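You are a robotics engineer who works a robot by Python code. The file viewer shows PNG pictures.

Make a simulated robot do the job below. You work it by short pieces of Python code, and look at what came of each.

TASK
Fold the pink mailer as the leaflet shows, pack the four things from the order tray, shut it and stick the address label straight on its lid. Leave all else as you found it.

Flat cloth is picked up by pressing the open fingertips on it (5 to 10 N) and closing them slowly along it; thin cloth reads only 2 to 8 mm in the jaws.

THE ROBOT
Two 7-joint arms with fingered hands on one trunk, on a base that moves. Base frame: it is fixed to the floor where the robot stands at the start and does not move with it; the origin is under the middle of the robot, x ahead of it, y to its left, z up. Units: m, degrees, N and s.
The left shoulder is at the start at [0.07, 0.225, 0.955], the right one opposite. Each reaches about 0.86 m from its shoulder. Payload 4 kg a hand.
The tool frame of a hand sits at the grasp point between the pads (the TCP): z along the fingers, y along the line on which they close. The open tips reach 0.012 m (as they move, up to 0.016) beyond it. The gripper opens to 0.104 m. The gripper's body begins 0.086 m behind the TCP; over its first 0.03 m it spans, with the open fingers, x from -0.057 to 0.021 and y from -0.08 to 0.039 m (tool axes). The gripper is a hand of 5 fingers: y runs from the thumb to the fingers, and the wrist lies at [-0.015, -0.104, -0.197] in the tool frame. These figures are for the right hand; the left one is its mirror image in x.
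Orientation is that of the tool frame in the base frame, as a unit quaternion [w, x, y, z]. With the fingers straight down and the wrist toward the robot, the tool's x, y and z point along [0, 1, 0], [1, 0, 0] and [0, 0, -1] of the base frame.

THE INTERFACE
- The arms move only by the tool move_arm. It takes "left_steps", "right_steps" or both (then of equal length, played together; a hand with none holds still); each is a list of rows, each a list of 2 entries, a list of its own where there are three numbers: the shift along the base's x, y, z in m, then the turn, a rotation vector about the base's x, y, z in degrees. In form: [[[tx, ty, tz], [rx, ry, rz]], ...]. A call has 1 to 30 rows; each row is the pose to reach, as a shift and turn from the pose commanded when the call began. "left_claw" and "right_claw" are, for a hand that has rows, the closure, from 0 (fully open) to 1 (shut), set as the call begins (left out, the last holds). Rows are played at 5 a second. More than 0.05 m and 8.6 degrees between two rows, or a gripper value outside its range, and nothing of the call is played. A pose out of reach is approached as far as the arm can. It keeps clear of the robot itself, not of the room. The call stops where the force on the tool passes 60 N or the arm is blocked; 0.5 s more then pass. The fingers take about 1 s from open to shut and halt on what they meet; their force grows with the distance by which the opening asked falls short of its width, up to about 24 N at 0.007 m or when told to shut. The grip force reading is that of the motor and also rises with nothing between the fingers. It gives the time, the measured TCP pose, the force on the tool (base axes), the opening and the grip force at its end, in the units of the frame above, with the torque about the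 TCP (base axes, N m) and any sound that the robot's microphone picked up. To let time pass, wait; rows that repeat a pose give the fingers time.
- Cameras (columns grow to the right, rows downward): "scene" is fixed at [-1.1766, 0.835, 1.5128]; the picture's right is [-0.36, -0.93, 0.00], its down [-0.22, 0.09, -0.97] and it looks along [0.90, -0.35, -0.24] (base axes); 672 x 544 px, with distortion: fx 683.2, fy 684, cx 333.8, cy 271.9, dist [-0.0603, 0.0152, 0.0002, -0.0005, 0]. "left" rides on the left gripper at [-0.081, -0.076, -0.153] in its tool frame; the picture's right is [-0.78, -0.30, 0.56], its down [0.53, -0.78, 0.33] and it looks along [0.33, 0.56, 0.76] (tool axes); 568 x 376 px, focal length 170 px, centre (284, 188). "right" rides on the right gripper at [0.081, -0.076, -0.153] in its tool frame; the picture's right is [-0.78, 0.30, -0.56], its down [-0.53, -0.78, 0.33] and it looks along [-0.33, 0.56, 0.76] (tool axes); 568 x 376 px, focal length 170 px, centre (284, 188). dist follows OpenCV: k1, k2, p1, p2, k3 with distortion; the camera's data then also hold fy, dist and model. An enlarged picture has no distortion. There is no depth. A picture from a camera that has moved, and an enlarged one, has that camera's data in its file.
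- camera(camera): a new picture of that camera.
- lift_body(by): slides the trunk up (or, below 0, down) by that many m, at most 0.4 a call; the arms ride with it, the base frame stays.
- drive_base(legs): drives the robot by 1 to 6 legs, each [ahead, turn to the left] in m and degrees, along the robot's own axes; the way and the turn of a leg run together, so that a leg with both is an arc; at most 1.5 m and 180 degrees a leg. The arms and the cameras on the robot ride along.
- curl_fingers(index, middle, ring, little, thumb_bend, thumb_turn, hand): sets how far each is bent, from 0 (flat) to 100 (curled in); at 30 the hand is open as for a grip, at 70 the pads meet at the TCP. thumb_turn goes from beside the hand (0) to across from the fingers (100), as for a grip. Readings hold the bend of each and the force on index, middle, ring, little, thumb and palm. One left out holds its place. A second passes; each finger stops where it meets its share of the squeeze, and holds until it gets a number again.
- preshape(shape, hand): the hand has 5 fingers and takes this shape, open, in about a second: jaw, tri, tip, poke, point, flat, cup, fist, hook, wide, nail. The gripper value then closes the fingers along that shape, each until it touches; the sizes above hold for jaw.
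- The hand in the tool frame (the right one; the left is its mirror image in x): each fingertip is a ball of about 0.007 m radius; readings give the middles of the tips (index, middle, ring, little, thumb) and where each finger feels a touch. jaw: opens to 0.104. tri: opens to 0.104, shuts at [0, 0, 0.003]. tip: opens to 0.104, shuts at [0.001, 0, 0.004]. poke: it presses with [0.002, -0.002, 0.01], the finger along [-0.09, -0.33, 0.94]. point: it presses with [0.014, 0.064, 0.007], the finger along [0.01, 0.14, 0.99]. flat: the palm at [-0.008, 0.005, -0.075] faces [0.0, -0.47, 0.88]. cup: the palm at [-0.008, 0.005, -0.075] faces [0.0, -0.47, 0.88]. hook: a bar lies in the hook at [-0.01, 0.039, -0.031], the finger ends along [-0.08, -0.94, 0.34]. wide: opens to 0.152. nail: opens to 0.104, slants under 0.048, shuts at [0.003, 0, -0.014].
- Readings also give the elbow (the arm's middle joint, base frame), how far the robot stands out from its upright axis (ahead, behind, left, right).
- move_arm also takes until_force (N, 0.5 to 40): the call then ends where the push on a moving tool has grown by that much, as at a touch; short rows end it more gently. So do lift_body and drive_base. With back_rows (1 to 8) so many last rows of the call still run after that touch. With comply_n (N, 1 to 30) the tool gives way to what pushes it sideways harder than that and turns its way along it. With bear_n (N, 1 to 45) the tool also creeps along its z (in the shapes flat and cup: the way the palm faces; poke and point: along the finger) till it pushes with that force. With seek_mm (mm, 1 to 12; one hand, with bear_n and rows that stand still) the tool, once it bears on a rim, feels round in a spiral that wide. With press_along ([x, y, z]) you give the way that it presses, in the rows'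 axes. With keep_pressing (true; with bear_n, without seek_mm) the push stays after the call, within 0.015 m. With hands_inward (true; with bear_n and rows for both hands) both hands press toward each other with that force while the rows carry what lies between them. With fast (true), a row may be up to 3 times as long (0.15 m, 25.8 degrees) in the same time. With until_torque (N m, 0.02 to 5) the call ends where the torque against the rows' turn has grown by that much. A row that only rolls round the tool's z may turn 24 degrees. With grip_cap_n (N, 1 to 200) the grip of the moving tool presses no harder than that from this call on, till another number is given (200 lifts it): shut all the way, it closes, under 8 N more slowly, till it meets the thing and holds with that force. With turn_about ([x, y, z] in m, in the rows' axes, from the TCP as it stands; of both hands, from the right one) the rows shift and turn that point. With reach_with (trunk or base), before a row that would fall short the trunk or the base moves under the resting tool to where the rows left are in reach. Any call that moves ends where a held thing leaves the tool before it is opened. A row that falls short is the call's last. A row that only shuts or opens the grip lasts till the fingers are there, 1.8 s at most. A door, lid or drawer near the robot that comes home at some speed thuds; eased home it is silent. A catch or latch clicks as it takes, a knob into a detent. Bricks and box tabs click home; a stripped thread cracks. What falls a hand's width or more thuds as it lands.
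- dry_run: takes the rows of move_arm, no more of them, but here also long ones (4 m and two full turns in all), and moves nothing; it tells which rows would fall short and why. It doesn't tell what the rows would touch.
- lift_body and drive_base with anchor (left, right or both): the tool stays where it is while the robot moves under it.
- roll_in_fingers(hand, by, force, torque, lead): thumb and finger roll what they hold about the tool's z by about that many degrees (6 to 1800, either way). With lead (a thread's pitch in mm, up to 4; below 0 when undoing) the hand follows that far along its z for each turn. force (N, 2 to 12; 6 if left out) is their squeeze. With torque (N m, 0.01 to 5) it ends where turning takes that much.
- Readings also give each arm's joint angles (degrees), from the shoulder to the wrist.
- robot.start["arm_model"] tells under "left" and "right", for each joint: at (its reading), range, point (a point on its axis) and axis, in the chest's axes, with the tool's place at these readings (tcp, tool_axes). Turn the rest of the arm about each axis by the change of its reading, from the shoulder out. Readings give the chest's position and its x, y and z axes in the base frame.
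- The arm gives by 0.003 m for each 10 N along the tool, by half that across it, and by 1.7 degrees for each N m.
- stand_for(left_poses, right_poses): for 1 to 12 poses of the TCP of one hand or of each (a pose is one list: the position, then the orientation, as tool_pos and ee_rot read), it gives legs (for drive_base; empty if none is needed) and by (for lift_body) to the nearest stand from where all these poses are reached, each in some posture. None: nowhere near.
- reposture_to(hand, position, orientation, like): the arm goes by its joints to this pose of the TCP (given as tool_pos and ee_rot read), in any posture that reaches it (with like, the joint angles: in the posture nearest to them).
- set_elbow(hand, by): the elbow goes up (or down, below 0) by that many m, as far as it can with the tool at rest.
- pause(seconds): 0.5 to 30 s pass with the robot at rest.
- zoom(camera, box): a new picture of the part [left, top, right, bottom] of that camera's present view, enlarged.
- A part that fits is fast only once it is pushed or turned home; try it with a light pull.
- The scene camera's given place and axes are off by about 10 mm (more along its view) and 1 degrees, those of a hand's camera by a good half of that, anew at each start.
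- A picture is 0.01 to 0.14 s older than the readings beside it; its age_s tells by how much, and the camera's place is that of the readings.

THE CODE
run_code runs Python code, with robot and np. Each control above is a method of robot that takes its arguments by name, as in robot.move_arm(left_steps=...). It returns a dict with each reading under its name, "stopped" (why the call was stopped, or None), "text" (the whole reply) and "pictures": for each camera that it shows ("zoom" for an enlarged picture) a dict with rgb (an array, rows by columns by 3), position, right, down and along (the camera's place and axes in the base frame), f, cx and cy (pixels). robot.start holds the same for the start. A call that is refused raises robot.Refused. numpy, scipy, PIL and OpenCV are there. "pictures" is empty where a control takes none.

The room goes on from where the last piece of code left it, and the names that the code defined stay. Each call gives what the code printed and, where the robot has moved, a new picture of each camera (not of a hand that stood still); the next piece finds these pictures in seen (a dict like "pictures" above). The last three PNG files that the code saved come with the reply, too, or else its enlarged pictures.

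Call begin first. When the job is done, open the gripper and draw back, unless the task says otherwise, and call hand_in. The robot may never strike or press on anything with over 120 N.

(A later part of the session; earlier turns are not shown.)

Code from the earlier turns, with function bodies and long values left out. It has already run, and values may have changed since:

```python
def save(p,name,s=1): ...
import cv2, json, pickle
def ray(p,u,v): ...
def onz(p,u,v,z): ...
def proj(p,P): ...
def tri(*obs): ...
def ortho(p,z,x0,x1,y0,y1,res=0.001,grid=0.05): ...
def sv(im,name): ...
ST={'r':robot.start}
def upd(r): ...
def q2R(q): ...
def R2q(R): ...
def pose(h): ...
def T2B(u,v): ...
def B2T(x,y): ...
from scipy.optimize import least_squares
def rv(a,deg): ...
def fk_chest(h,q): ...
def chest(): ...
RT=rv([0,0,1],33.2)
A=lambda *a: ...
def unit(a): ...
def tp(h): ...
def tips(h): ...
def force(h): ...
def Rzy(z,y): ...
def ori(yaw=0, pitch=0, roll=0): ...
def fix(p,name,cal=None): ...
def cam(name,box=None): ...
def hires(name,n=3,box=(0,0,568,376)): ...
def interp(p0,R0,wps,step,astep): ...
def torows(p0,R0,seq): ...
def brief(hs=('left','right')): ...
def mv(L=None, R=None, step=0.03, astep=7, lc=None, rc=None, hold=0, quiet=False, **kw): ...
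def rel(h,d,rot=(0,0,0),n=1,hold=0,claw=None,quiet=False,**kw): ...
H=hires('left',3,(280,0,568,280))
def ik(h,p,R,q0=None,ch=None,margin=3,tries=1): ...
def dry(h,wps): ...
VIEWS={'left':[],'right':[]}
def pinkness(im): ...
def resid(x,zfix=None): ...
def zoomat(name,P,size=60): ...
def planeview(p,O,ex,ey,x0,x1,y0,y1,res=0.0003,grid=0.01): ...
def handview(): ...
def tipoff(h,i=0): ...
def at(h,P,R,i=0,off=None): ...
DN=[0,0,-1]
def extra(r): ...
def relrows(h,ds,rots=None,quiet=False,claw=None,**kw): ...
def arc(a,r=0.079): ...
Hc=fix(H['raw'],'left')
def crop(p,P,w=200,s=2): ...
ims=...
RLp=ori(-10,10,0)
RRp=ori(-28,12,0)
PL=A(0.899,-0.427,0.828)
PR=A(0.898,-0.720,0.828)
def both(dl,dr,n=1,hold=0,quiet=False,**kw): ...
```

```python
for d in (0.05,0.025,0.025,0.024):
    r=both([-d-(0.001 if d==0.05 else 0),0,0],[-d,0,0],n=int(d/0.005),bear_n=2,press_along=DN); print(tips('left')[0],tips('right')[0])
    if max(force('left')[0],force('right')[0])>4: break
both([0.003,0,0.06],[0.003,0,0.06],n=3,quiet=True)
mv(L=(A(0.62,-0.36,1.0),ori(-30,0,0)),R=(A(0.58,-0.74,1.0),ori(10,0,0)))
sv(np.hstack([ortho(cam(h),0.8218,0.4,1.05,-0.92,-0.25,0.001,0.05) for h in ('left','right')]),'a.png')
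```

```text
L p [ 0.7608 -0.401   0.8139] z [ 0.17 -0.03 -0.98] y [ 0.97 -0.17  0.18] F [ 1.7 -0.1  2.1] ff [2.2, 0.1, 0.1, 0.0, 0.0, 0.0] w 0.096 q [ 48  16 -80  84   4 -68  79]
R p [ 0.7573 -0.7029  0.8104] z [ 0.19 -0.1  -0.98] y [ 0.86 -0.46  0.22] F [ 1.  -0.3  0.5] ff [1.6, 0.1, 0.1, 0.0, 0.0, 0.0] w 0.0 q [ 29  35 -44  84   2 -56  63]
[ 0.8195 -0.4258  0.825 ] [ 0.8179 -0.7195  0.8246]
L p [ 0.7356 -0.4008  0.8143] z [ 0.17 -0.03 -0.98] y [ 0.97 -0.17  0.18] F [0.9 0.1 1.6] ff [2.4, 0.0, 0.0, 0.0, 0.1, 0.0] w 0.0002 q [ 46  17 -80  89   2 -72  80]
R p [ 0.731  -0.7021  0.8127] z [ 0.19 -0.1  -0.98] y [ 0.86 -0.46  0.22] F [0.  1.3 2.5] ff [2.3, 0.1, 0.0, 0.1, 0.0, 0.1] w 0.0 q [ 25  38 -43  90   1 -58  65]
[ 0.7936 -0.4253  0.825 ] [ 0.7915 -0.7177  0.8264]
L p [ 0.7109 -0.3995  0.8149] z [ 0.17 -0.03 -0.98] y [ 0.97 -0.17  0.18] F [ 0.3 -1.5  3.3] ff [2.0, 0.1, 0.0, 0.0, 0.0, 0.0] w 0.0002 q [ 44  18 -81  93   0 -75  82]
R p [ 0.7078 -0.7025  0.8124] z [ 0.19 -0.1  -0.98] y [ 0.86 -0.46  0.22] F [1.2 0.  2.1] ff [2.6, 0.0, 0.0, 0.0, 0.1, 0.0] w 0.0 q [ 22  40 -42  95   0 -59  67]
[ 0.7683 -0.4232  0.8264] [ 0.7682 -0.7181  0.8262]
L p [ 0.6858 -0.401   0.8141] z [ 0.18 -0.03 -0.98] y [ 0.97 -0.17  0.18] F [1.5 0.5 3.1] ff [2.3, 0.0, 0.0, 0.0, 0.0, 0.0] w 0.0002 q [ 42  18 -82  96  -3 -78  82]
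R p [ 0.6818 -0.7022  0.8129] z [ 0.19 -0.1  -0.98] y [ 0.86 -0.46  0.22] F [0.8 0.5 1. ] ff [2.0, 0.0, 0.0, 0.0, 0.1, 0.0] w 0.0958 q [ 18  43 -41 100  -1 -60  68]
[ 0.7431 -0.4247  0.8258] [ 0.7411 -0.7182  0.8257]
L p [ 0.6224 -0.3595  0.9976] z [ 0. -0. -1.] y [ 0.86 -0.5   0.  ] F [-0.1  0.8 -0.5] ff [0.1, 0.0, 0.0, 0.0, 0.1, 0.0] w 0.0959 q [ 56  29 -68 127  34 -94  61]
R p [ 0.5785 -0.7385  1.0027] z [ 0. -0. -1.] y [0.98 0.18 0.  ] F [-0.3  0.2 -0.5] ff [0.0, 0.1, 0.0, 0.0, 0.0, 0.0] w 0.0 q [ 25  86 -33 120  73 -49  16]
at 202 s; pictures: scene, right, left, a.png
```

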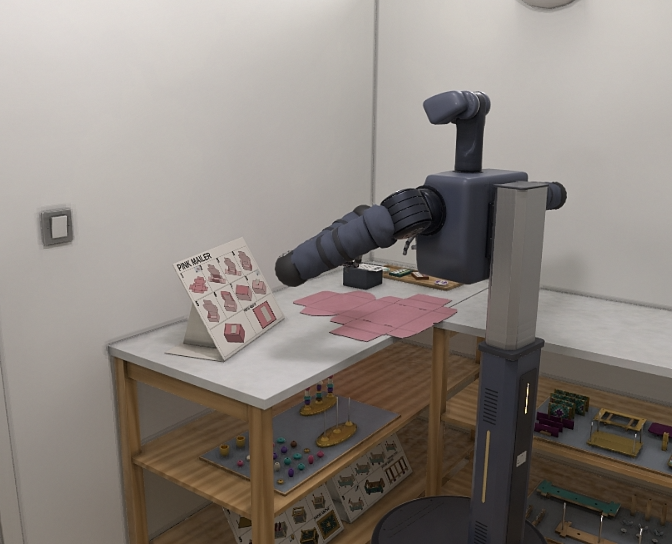

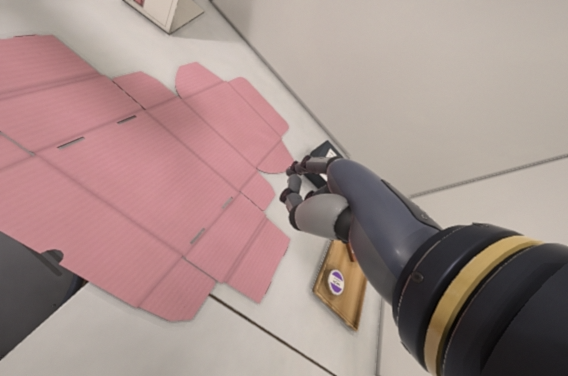

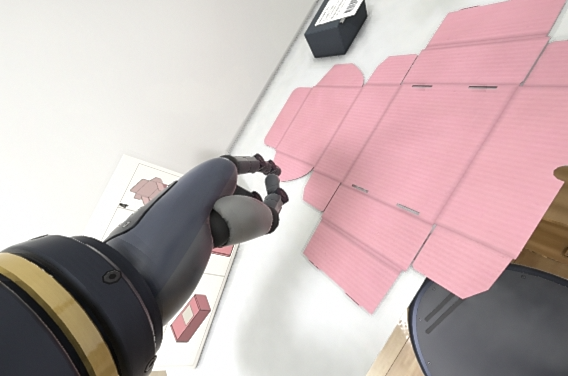

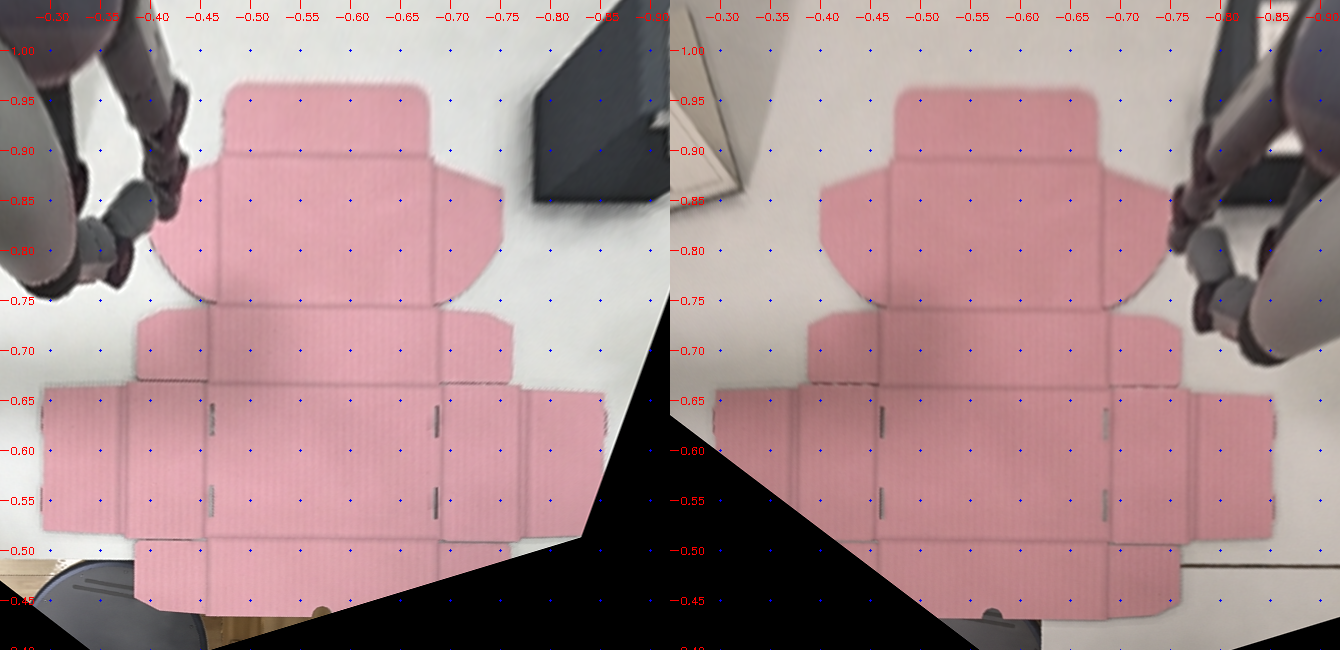

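```python
upd(robot.lift_body(by=0.08))
upd(robot.preshape(shape='poke',hand='left'))
upd(robot.preshape(shape='nail',hand='right')); rel('right',[0,0,0],claw=0.6,hold=8,quiet=True)
upd(robot.curl_fingers(index=0,hand='right')); upd(robot.pause(seconds=2.5)); print(ST['r']['right_fingertips'],ST['r']['left_fingertips'])
RLh=ori(-75,8,0); Rs=ori(5,18,0)
def press(h,P,R,n=8,above=0.02,i=0):
    mv(**{h[0].upper():[at(h,A(P[0],P[1],0.828+above),R,i)]},hold=1,quiet=True)
    rel(h,[0,0,-above-0.008],n=int((above+0.008)/0.0025),until_force=2.5,quiet=True)
    rel(h,[0,0,0],hold=3,bear_n=n,press_along=DN,keep_pressing=True); print('tip',tips(h)[i])
print(ik('left',*at('left',A(0.585,-0.49,0.83),RLh)), ik('right',*at('right',A(0.44,-0.565,0.80),Rs,4)),ik('right',*at('right',A(0.41,-0.565,0.80),Rs,4)))
mv(L=at('left',A(0.585,-0.49,0.93),RLh),quiet=True)
press('left',(0.585,-0.49),RLh,9)
dry('right',[at('right',A(0.41,-0.565,0.88),Rs,4),at('right',A(0.41,-0.565,0.806),Rs,4),at('right',A(0.443,-0.565,0.806),Rs,4)])
```

```text
[[0.011, 0.0937, -0.0231], [-0.0089, -0.0044, -0.0468], [-0.0245, -0.007, -0.0549], [-0.0365, -0.0077, -0.0617], [0.0005, -0.0284, -0.0149]] [[-0.0026, 0.0007, 0.003], [0.0094, -0.0035, -0.0467], [0.0251, -0.0072, -0.0545], [0.0364, -0.009, -0.0616], [-0.0056, -0.0028, -0.0412]]
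(np.float64(1.391689503604818e-05), array([ 48.3268,  16.6622, -94.4653,  86.1069,  32.1703, -29.9119,
        24.0837]), array([ 0.5387, -0.0661,  1.1162]), array([ 0.5678, -0.3579,  1.0136])) (np.float64(6.980339400467147e-05), array([-19.705 ,  47.7652, -43.4179, 110.5767, -48.5707, -31.7774,
        85.6765]), array([ 0.1078, -0.7628,  1.1079]), array([ 0.3132, -0.5916,  0.95  ])) (np.float64(2.5070381859568948e-05), array([-19.5212,  52.3698, -50.1976, 112.0556, -56.6997, -36.5494,
        96.208 ]), array([ 0.11  , -0.7803,  1.1256]), array([ 0.2831, -0.5916,  0.9499]))
STOPPED stopped in row 8 (left hand): the force on the tool changed by as much as was asked; the commanded pose now lies on the row's line, as far along as the tool got
L p [ 0.5884 -0.4868  0.8331] z [ 0.03 -0.14 -0.99] y [ 0.26 -0.96  0.14] F [-0.1  0.6 10. ] ff [9.6, 0.0, 0.0, 0.0, 0.1, 0.0] w 0.0 q [ 44  17 -89  86  34 -31  17]
tip [ 0.5859 -0.4861  0.8304]
every row is in reach
right fingertips at the last pose, as now bent (base frame): [[0.766, -0.15, 0.854], [0.698, -0.229, 0.845], [0.704, -0.245, 0.852], [0.709, -0.256, 0.858], [0.681, -0.23, 0.807]]
at 219 s; pictures: scene, right, left
```

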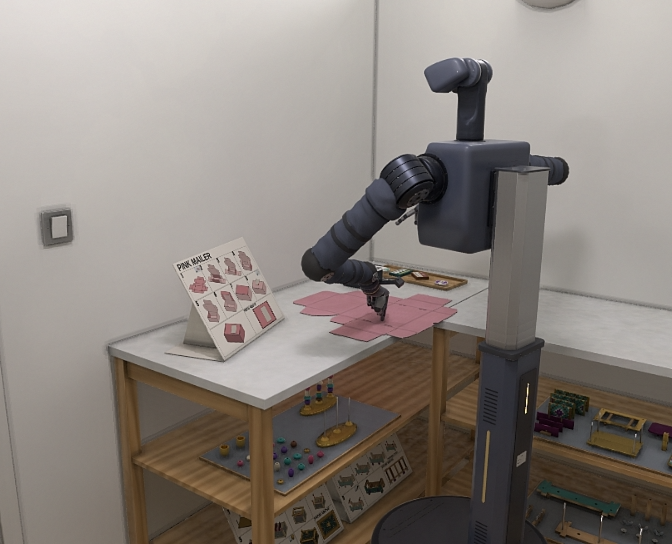

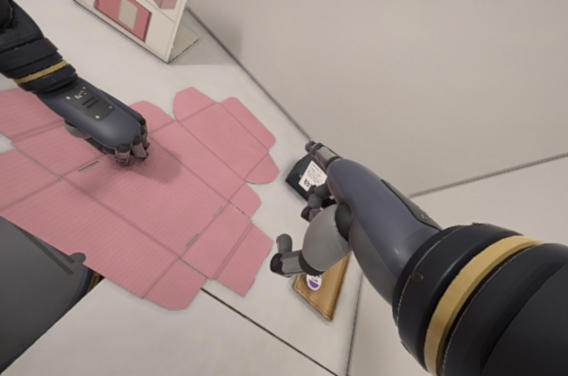

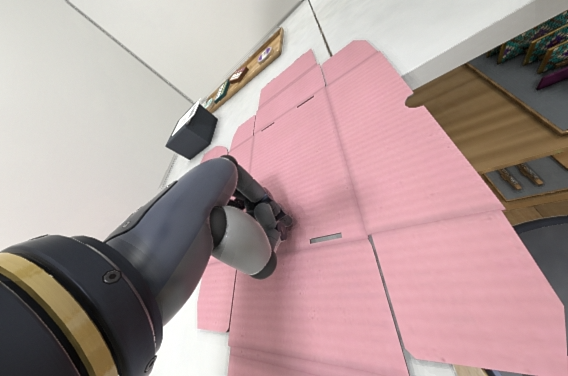

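```python
Rs=ori(5,20,0); vv=-0.548
mv(R=[at('right',A(0.45,-0.62,0.97),Rs,4),at('right',A(0.412,vv,0.87),Rs,4)],quiet=True)
mv(R=[at('right',A(0.412,vv,0.809),Rs,4),at('right',A(0.443,vv,0.809),Rs,4)],step=0.01,hold=1); print(tips('right')[4])
def wallpt(a,r=0.069,off=0.009,u0=0.513):
    a=np.radians(a); return A(u0-r*np.cos(a)-off*np.sin(a),vv,0.821+r*np.sin(a)-off*np.cos(a))
def mforce(h): return RT.T@np.array(ST['r'][h+'_mean force'])
a0=0
for a1 in (5,10,15,20,30,45):
    r=mv(R=[at('right',wallpt(a),Rs,4) for a in np.linspace(a0,a1,4)[1:]],hold=3,quiet=True); a0=a1
    print(a1,tips('right')[4],mforce('right'),r['right_finger forces'],r.get('right_touch'))
```

```text
R p [ 0.4745 -0.5459  0.8053] z [ 0.34  0.03 -0.94] y [0.94 0.08 0.34] F [-0.4 -0.1  0.4] ff [0.2, 0.1, 0.0, 0.0, 0.0, 0.0] w 0.1105 q [ -3  54 -67 111 -53 -44 100]
[ 0.4428 -0.5482  0.8097]
5 [ 0.4441 -0.5481  0.8167] [-0.168   0.1816 -0.97  ] [0.0, 0.0, 0.0, 0.1, 1.0, 0.0] [None, None, None, None, [0.0007, -0.0269, -0.022]]
10 [ 0.443  -0.5466  0.8231] [ 0.5043 -0.2703 -2.23  ] [0.0, 0.1, 0.1, 0.1, 2.0, 0.1] [None, None, None, None, [0.0008, -0.0258, -0.0211]]
15 [ 0.4461 -0.5482  0.8308] [-0.5361 -0.2348 -3.69  ] [0.0, 0.0, 0.1, 0.0, 3.5, 0.0] [None, None, None, None, [0.0007, -0.0255, -0.0199]]
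20 [ 0.4431 -0.5491  0.8323] [ 0.5378  0.6758 -3.53  ] [0.0, 0.1, 0.0, 0.0, 3.6, 0.0] [None, None, None, None, [0.0008, -0.026, -0.0188]]
30 [ 0.4482 -0.5476  0.8482] [-1.9344 -0.1802 -4.48  ] [0.0, 0.0, 0.0, 0.0, 4.5, 0.1] [None, None, None, None, [0.0019, -0.0263, -0.0185]]
45 [ 0.4577 -0.5496  0.8643] [-2.1777  0.0507 -3.99  ] [0.0, 0.0, 0.0, 0.1, 4.1, 0.0] [None, None, None, None, [0.0009, -0.0252, -0.017]]
at 236 s; pictures: scene, right
```

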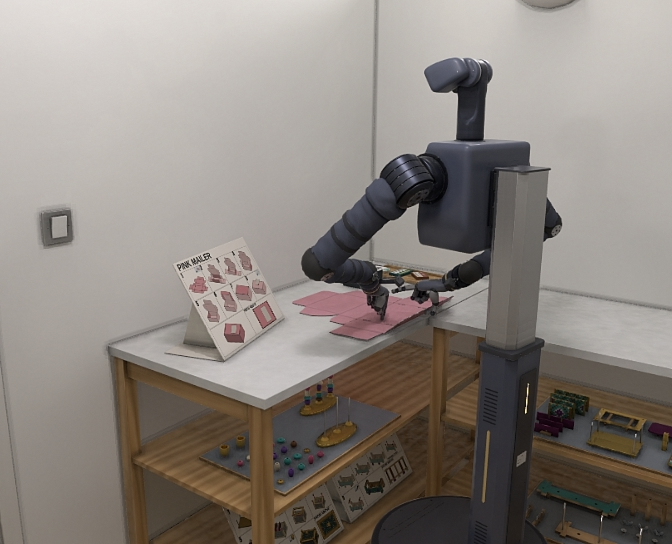

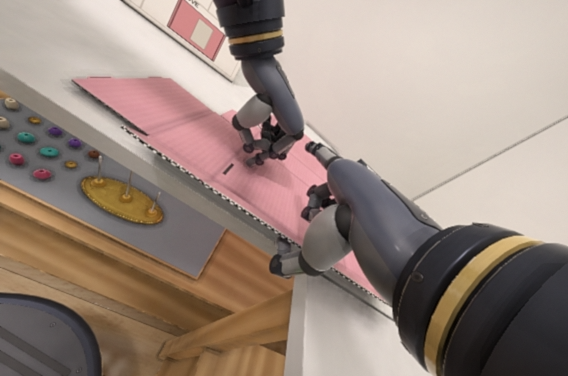

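```python
brief(); print(tips('left')[0])
save(cam('left'),'a.png',2)
save(zoomat('scene',A(0.55,-0.56,0.85),150),'b.png',1.3)
```

```text
L p [ 0.5891 -0.4867  0.835 ] z [ 0.03 -0.14 -0.99] y [ 0.26 -0.96  0.14] F [ 1.8 -0.8  9.4] ff [8.9, 0.0, 0.0, 0.1, 0.0, 0.0] w 0.0 q [ 44  17 -89  86  34 -32  17]
R p [ 0.4901 -0.5468  0.8613] z [ 0.34  0.03 -0.94] y [0.94 0.08 0.34] F [-1.4  0.1 -4.3] ff [0.0, 0.0, 0.0, 0.1, 4.1, 0.0] w 0.1121 q [  1  59 -67 122 -44 -48  92]
[ 0.583  -0.4793  0.8354]
at 236 s; pictures: a.png, b.png
```

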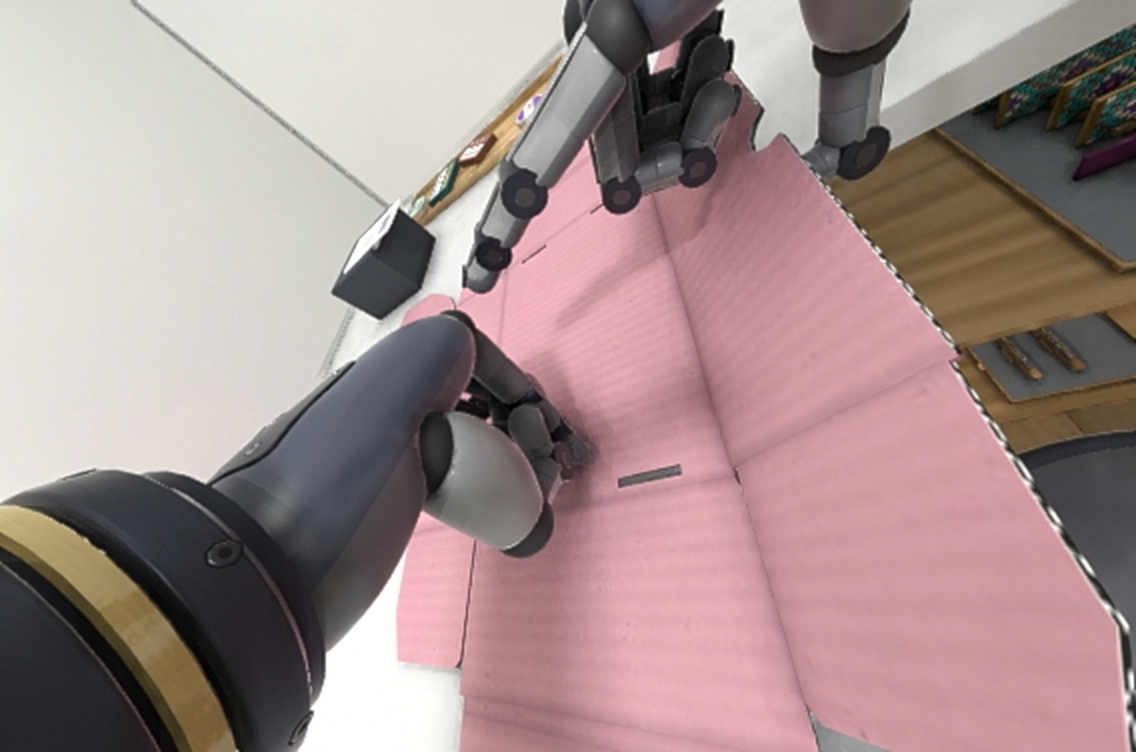

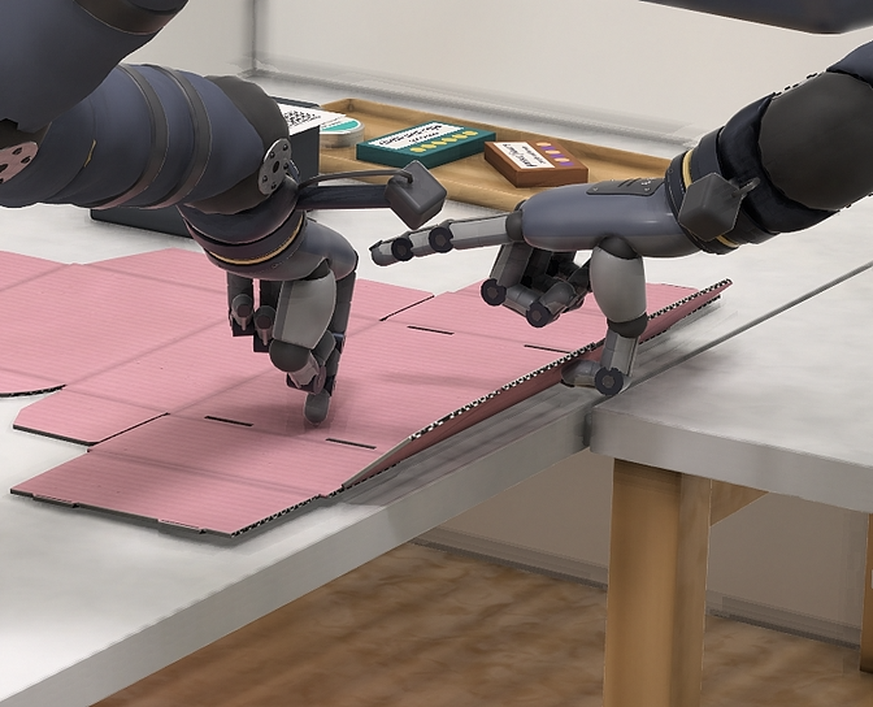

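```python
a0=45
for a1 in (60,75,90,105,115):
    r=mv(R=[at('right',wallpt(a,0.066,0.008),Rs,4) for a in np.linspace(a0,a1,5)[1:]],hold=3,quiet=True); a0=a1
    print(a1,tips('right')[4],mforce('right'),r['right_finger forces'],tips('left')[0],force('left'))
    if np.linalg.norm(mforce('right'))>9: break
save(cam('left'),'a.png',2)
save(zoomat('scene',A(0.55,-0.56,0.85),150),'b.png',1.3)
```

```text
60 [ 0.4737 -0.5491  0.8737] [-3.0992 -1.1748 -3.44  ] [0.1, 0.0, 0.1, 0.0, 4.2, 0.1] [ 0.5836 -0.4802  0.833 ] [2.4949 0.16   8.7   ]
75 [ 0.4876 -0.5458  0.8836] [-2.9567 -1.6146 -2.41  ] [0.0, 0.1, 0.0, 0.0, 3.7, 0.0] [ 0.583  -0.4791  0.8314] [1.7738 0.1539 7.2   ]
90 [ 0.5053 -0.5492  0.8871] [-3.4035 -0.6171 -1.49  ] [0.0, 0.1, 0.0, 0.0, 3.5, 0.0] [ 0.583  -0.4807  0.8301] [ 2.4174 -0.5063  7.8   ]
105 [ 0.5223 -0.5449  0.8889] [-3.4208 -0.5341 -0.64  ] [0.1, 0.1, 0.0, 0.1, 3.2, 0.0] [ 0.5831 -0.4809  0.8301] [ 3.1126 -0.7222  8.5   ]
115 [ 0.5338 -0.5471  0.8855] [-3.83    1.2514  0.86  ] [0.1, 0.0, 0.0, 0.0, 3.4, 0.0] [ 0.583  -0.4807  0.83  ] [ 2.498  -0.2005  8.7   ]
at 244 s; pictures: scene, right, a.png, b.png
```

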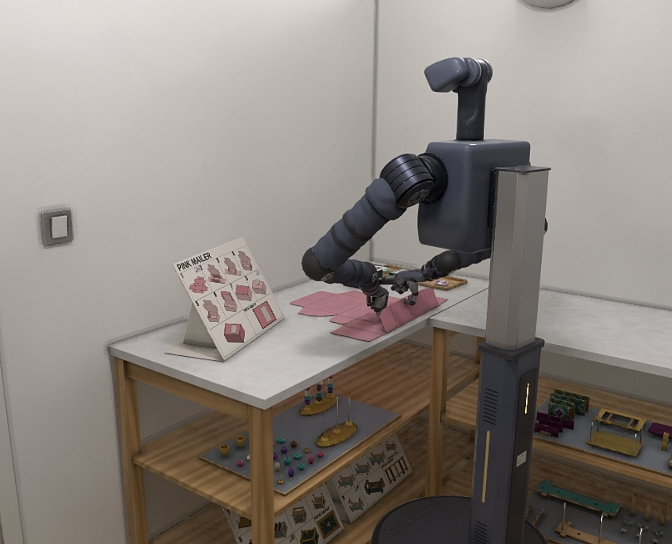

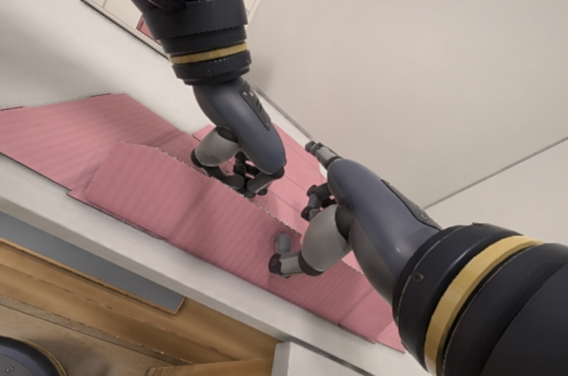

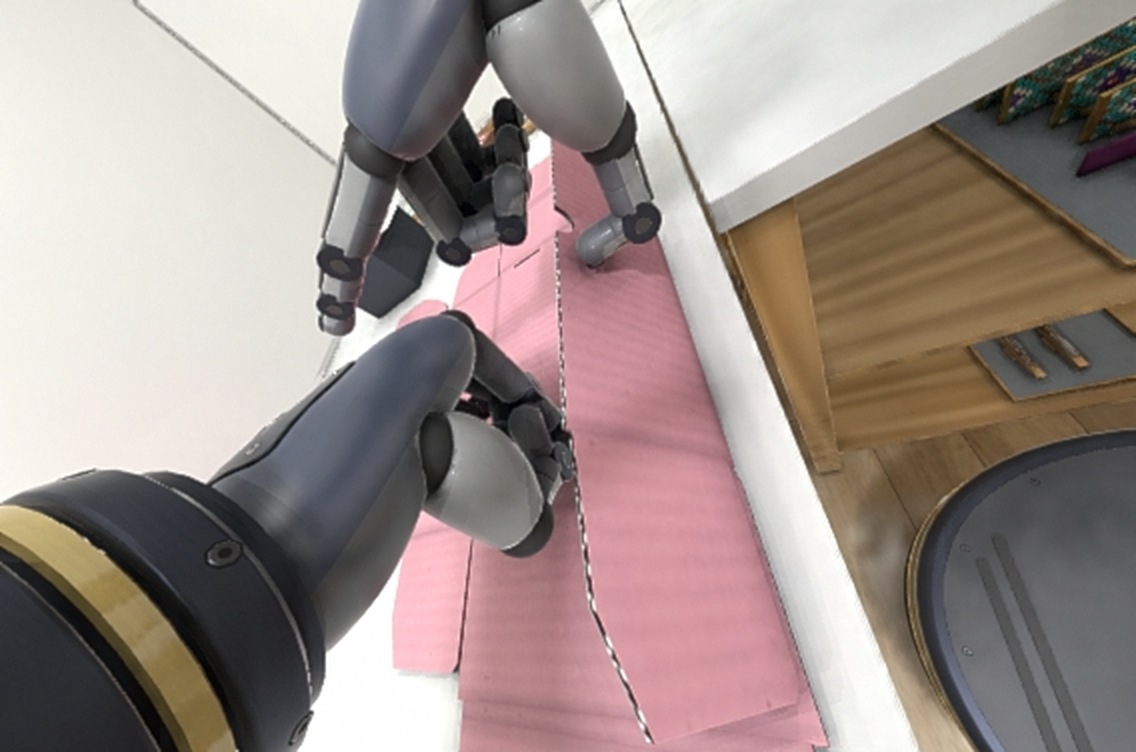

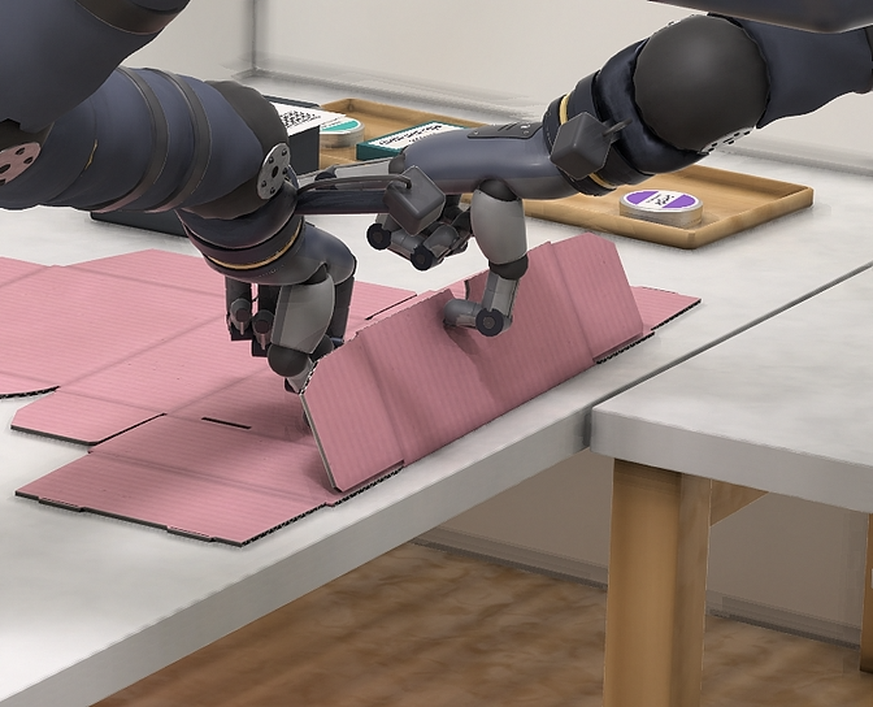

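```python
for a1 in (105,95,85,75):
    r=mv(R=[at('right',wallpt(a1,0.066,0.008),Rs,4)],step=0.006,hold=3,quiet=True)
    print(a1,tips('right')[4],r['right_finger forces'][4])
mv(R=[at('right',A(0.45,-0.56,0.89),Rs,4)],hold=2,quiet=True)
PAN={'base':(None,None,None,[(-.076,-.1175),(.076,-.1175),(.076,.1175),(-.076,.1175)]),
 'front':('base',(-.076,0),(-1,0),[(-.076,-.1155),(-.155,-.1155),(-.155,-.01),(-.145,0),(-.155,.01),(-.155,.1155),(-.076,.1155)]),
 'back':('base',(.076,0),(1,0),[(.076,-.1155),(.155,-.1155),(.155,.1155),(.076,.1155)]),
 'lid':('back',(.155,0),(1,0),[(.155,-.106),(.304,-.106),(.304,.106),(.155,.106)]),
 'tuck':('lid',(.304,0),(1,0),[(.304,-.102),(.36,-.102),(.371,-.097),(.376,-.086),(.376,.086),(.371,.097),(.36,.102),(.304,.102)])}
for s,n in ((1,'L'),(-1,'R')):
    ear=[(.079,.1155),(.079,.1875),(.137,.1875),(.149,.162),(.153,.1155)]
    PAN['fe'+n]=('front',(0,s*.1155),(0,s),[(-a,s*b) for a,b in ear])
    PAN['be'+n]=('back',(0,s*.1155),(0,s),[(a,s*b) for a,b in ear])
    PAN['du'+n]=('lid',(0,s*.106),(0,s),[(a,s*b) for a,b in [(.158,.106),(.163,.128),(.18,.15),(.22,.176),(.274,.176),(.297,.106)]])
    PAN['so'+n]=('base',(0,s*.1175),(0,s),[(a,s*b) for a,b in [(-.078,.1175),(-.078,.197),(.078,.197),(.078,.1175)]])
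    PAN['sp'+n]=('so'+n,(0,s*.197),(0,s),[(a,s*b) for a,b in [(-.075,.197),(-.075,.203),(.075,.203),(.075,.197)]])
    PAN['si'+n]=('sp'+n,(0,s*.203),(0,s),[(a,s*b) for a,b in [(-.075,.203),(-.071,.279),(.071,.279),(.075,.203)]])
BX=dict(u=0.589,v=-0.573,yaw=0.0,z=0.821,**{k:0.0 for k in PAN if k!='base'})
def frame(name,B=None):
    B=BX if B is None else B
    par,hp,d,_=PAN[name]
    if par is None: return rv([0,0,1],B['yaw'])@rv([0,1,0],B.get('pit',0))@rv([1,0,0],B.get('rol',0)),A(B['u'],B['v'],B['z'])
    R,t=frame(par,B); hp=A(*hp,0); Q=rv(np.cross(A(*d,0),[0,0,1]),B[name])
    return R@Q,R@(hp-Q@hp)+t
def W(name,a,b,c=0,B=None,**kw):
    B=dict(BX if B is None else B); B.update(kw)
    R,t=frame(name,B); return R@A(a,b,c)+t
def overlay(p,s=1,B=None,names=None):
    im=np.ascontiguousarray(p['rgb']).astype(np.uint8).copy()
    if s!=1: im=cv2.resize(im,None,fx=s,fy=s,interpolation=cv2.INTER_CUBIC)
    for k in (names or PAN):
        P=np.array([W(k,a,b,0,B) for a,b in PAN[k][3]]); uv=(proj(p,P)+0.5)*s-0.5
        for i in range(len(uv)):
            a,b=uv[i],uv[(i+1)%len(uv)]
            if max(np.abs(a).max(),np.abs(b).max())<8000: cv2.line(im,tuple(np.round(a*4).astype(int).tolist()),tuple(np.round(b*4).astype(int).tolist()),(0,160,0),1,cv2.LINE_AA,2)
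    return im
BX['front']=90
cl=cam('left'); cr=cam('right')
sv(overlay(cl,2),'a.png'); sv(overlay(cr,2),'b.png')
```

```text
105 [ 0.5217 -0.5523  0.8855] 2.2
95 [ 0.5103 -0.5477  0.888 ] 1.3
85 [ 0.5008 -0.5482  0.8846] 0.6
75 [ 0.4892 -0.5462  0.8838] 0.1
at 250 s; pictures: scene, right, a.png, b.png
```

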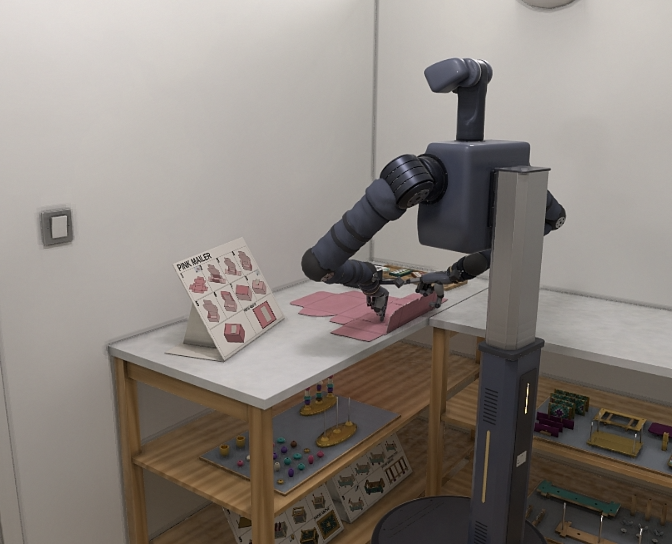

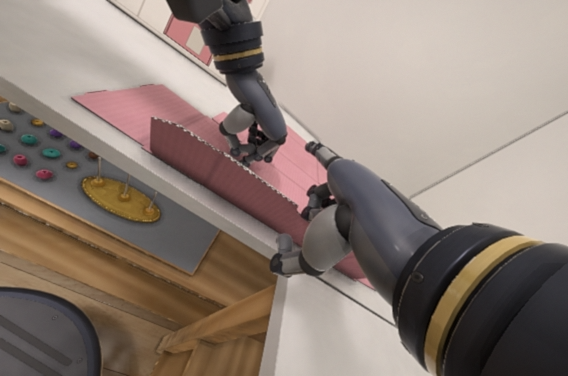

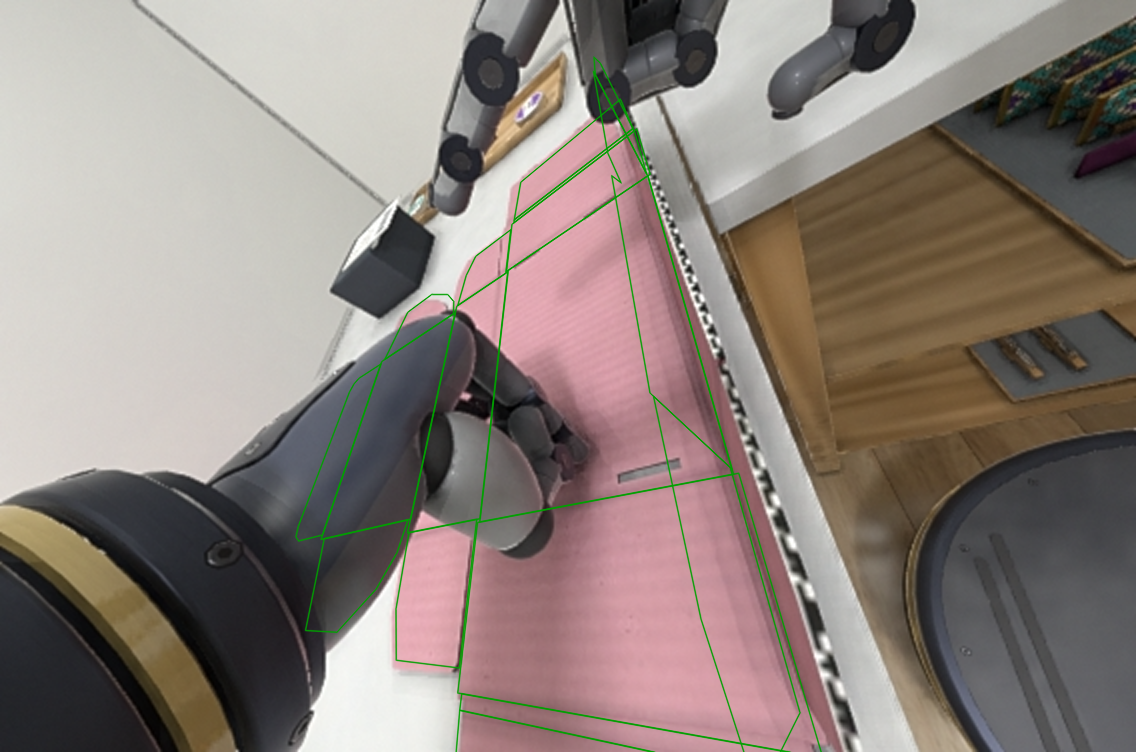

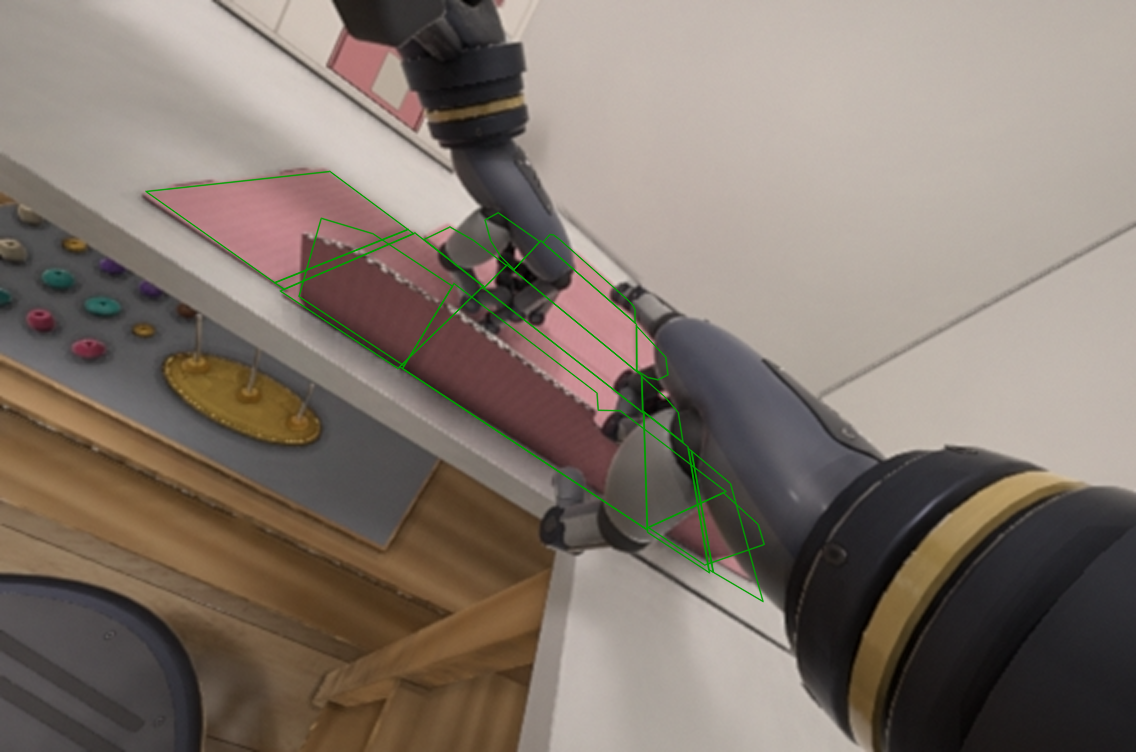

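```python
def fit(obs,free,s=1,apply=True):
    # obs: (pic,u,v,panel,a,b) with pixel in picture scaled by s
    def f(x):
        B=dict(BX); B.update(dict(zip(free,x)))
        return np.concatenate([proj(o[0],W(o[3],o[4],o[5],0,B))[0]-((np.array(o[1:3],float)+0.5)/s-0.5) for o in obs])
    x0=[BX.get(k,0) for k in free]
    so=least_squares(f,x0,x_scale=[0.001 if k in 'uvz' else 1 for k in free])
    print({k:round(float(x),4) for k,x in zip(free,so.x)},'res',np.round(so.fun,1))
    if apply: BX.update(dict(zip(free,[float(x) for x in so.x])))
fit([(cr,303,235,'feL',-.137,.1875),(cr,598,410,'front',-.155,.01),(cl,735,420,'front',-.155,.1155)][:2],['front'],2)
rel('left',[0,0,0.02],n=2,quiet=True)
press('left',(0.622,-0.495),RLh,10)
mv(R=[at('right',wallpt(70,0.066,0.008),Rs,4)],quiet=True)
r=mv(R=[at('right',wallpt(a,0.066,0.008),Rs,4) for a in np.linspace(75,128,14)],hold=3,quiet=True)
print(tips('right')[4],mforce('right'),r['right_finger forces'],tips('left')[0],force('left'))
BX['front']=126; sv(overlay(cam('left'),2),'c.png')
r=mv(R=[at('right',wallpt(a,0.066,0.008),Rs,4) for a in np.linspace(125,70,8)],hold=3,quiet=True)
BX['front']=88
cl=cam('left'); cr=cam('right')
sv(overlay(cl,2),'a.png'); sv(overlay(cr,2),'b.png')
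```

```text
{'front': 78.0465} res [-1.  -5.  -2.9  0.4]
STOPPED stopped in row 9 (left hand): the force on the tool changed by as much as was asked; the commanded pose now lies on the row's line, as far along as the tool got
L p [ 0.6251 -0.4979  0.8336] z [ 0.04 -0.14 -0.99] y [ 0.25 -0.96  0.15] F [ 1.2 -2.  10.5] ff [10.0, 0.1, 0.0, 0.0, 0.0, 0.0] w 0.0 q [ 49  14 -91  78  44 -27  10]
tip [ 0.6234 -0.4975  0.8309]
[ 0.546  -0.5475  0.878 ] [-3.6019 -0.1168  1.55  ] [0.0, 0.0, 0.0, 0.0, 3.8, 0.1] [ 0.6169 -0.4913  0.8314] [ 0.6189  2.2242 10.    ]
at 263 s; pictures: scene, right, left, c.png, a.png, b.png
```

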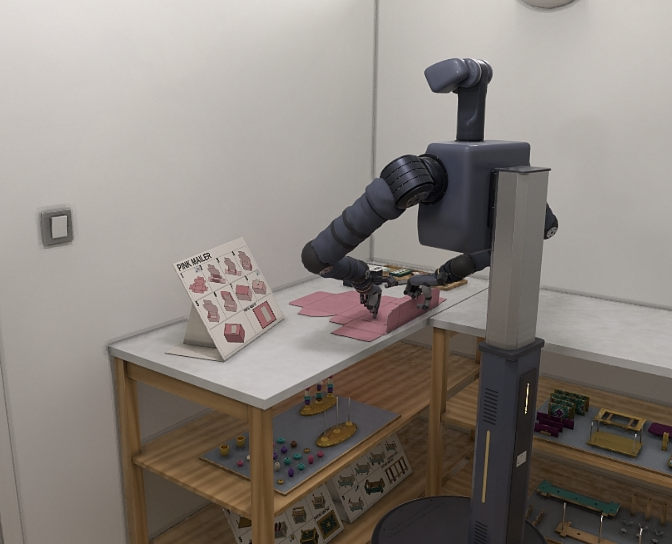

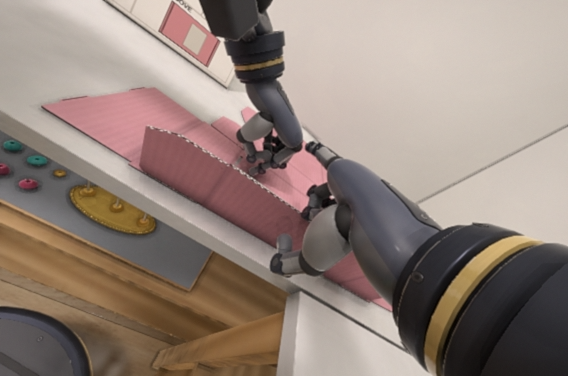

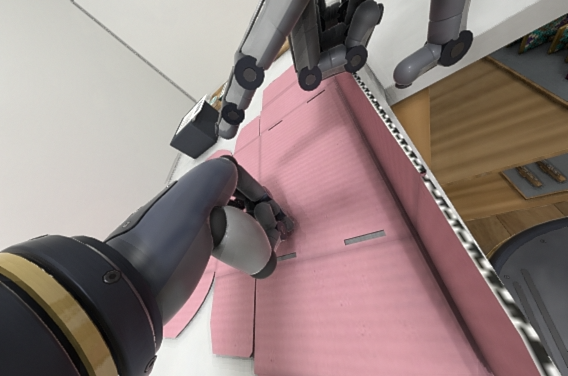

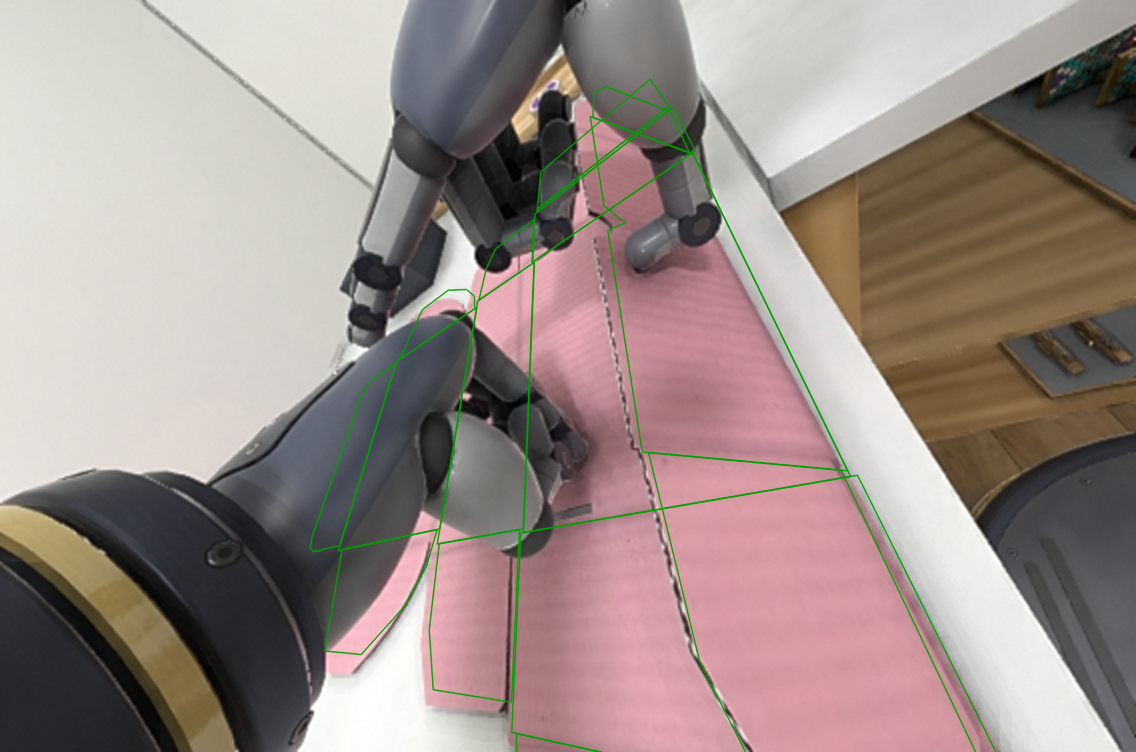

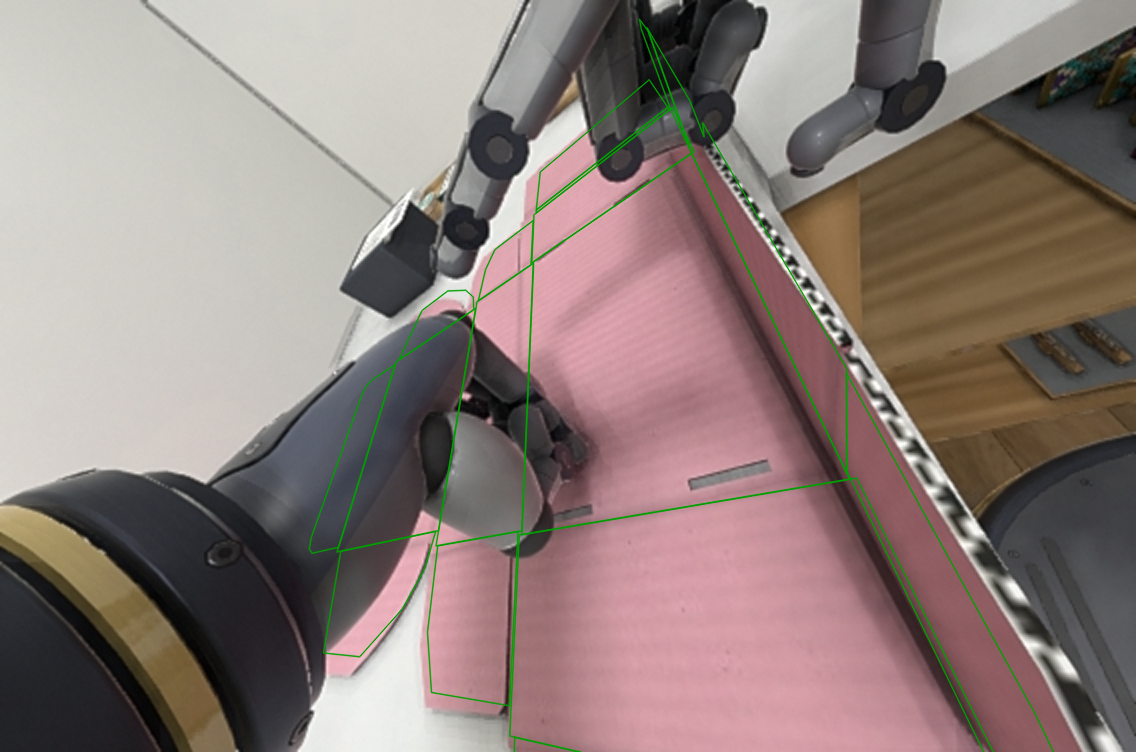

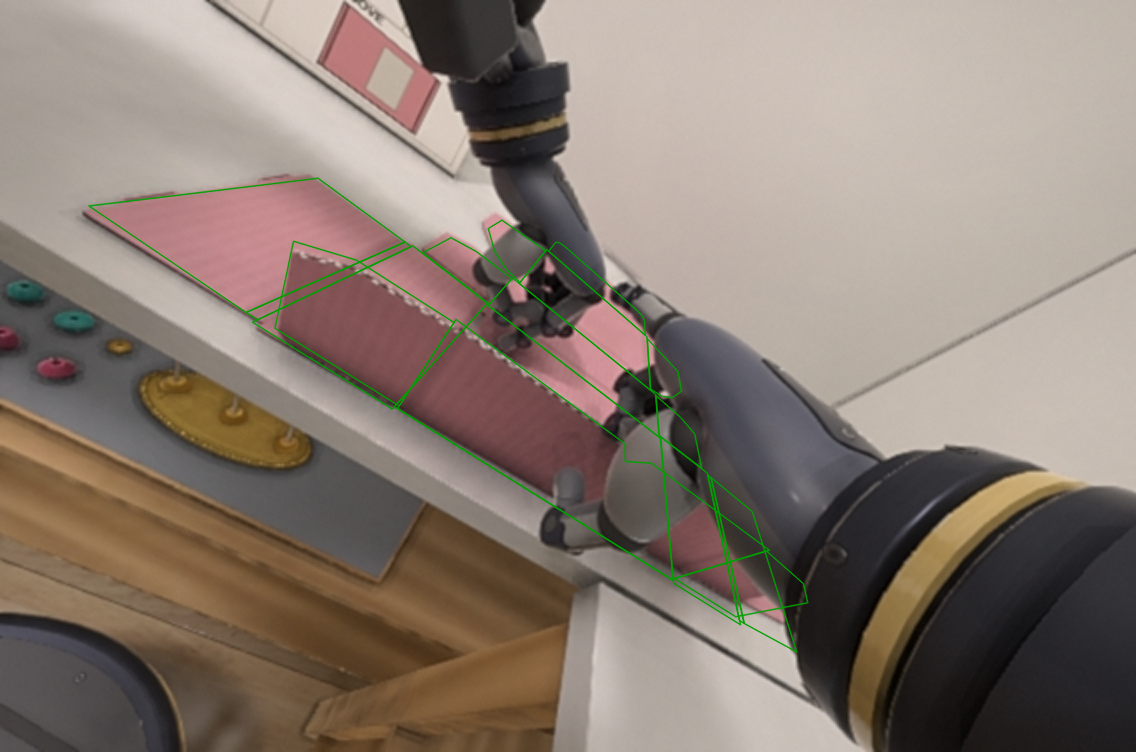

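```python
fit([(cl,689,480,'base',-.025,.1095),(cl,767,461,'base',-.056,.1095),(cl,592,506,'base',.025,.1095),(cl,424,710,'beL',.137,.1875),(cr,84,211,'siL',-.071,.279),(cr,299,250,'feL',-.137,.1875),(cl,848,345,'front',-.155,.1155)],['u','v','yaw','front'],2)
def fw(a,b=0.03,r=0.066,off=0.008): return W('front',-0.076-r,b,-off,front=a)
Rs=ori(5,14,0)
r=mv(R=[at('right',fw(a),Rs,4) for a in np.linspace(72,139,16)],hold=3,quiet=True)
print(tips('right')[4],fw(139),mforce('right'),r['right_finger forces'],tips('left')[0],force('left'))
sv(overlay(cam('left'),2,dict(BX,front=135)),'c.png')
r=mv(R=[at('right',fw(a),Rs,4) for a in np.linspace(132,70,8)]+[at('right',fw(70)+A(-0.02,0,0.06),Rs,4)],hold=3,quiet=True)
BX['front']=88
cl=cam('left'); cr=cam('right')
sv(overlay(cl,2),'a.png'); sv(overlay(cr,2),'b.png')
```

```text
{'u': 0.5972, 'v': -0.5733, 'yaw': 2.7648, 'front': 84.5824} res [-0.3  0.9 -1.2  0.6  0.2  0.2  2.9 -1.   0.   1.3 -2.   0.4 -0.5  0. ]
[ 0.5633 -0.5449  0.871 ] [ 0.5644 -0.5448  0.8703] [-7.7419 -1.5307  7.18  ] [0.0, 0.0, 0.1, 0.0, 10.1, 0.0] [ 0.617  -0.4909  0.8315] [ 1.5332  2.3429 10.5   ]
at 271 s; pictures: scene, right, c.png, a.png, b.png
```

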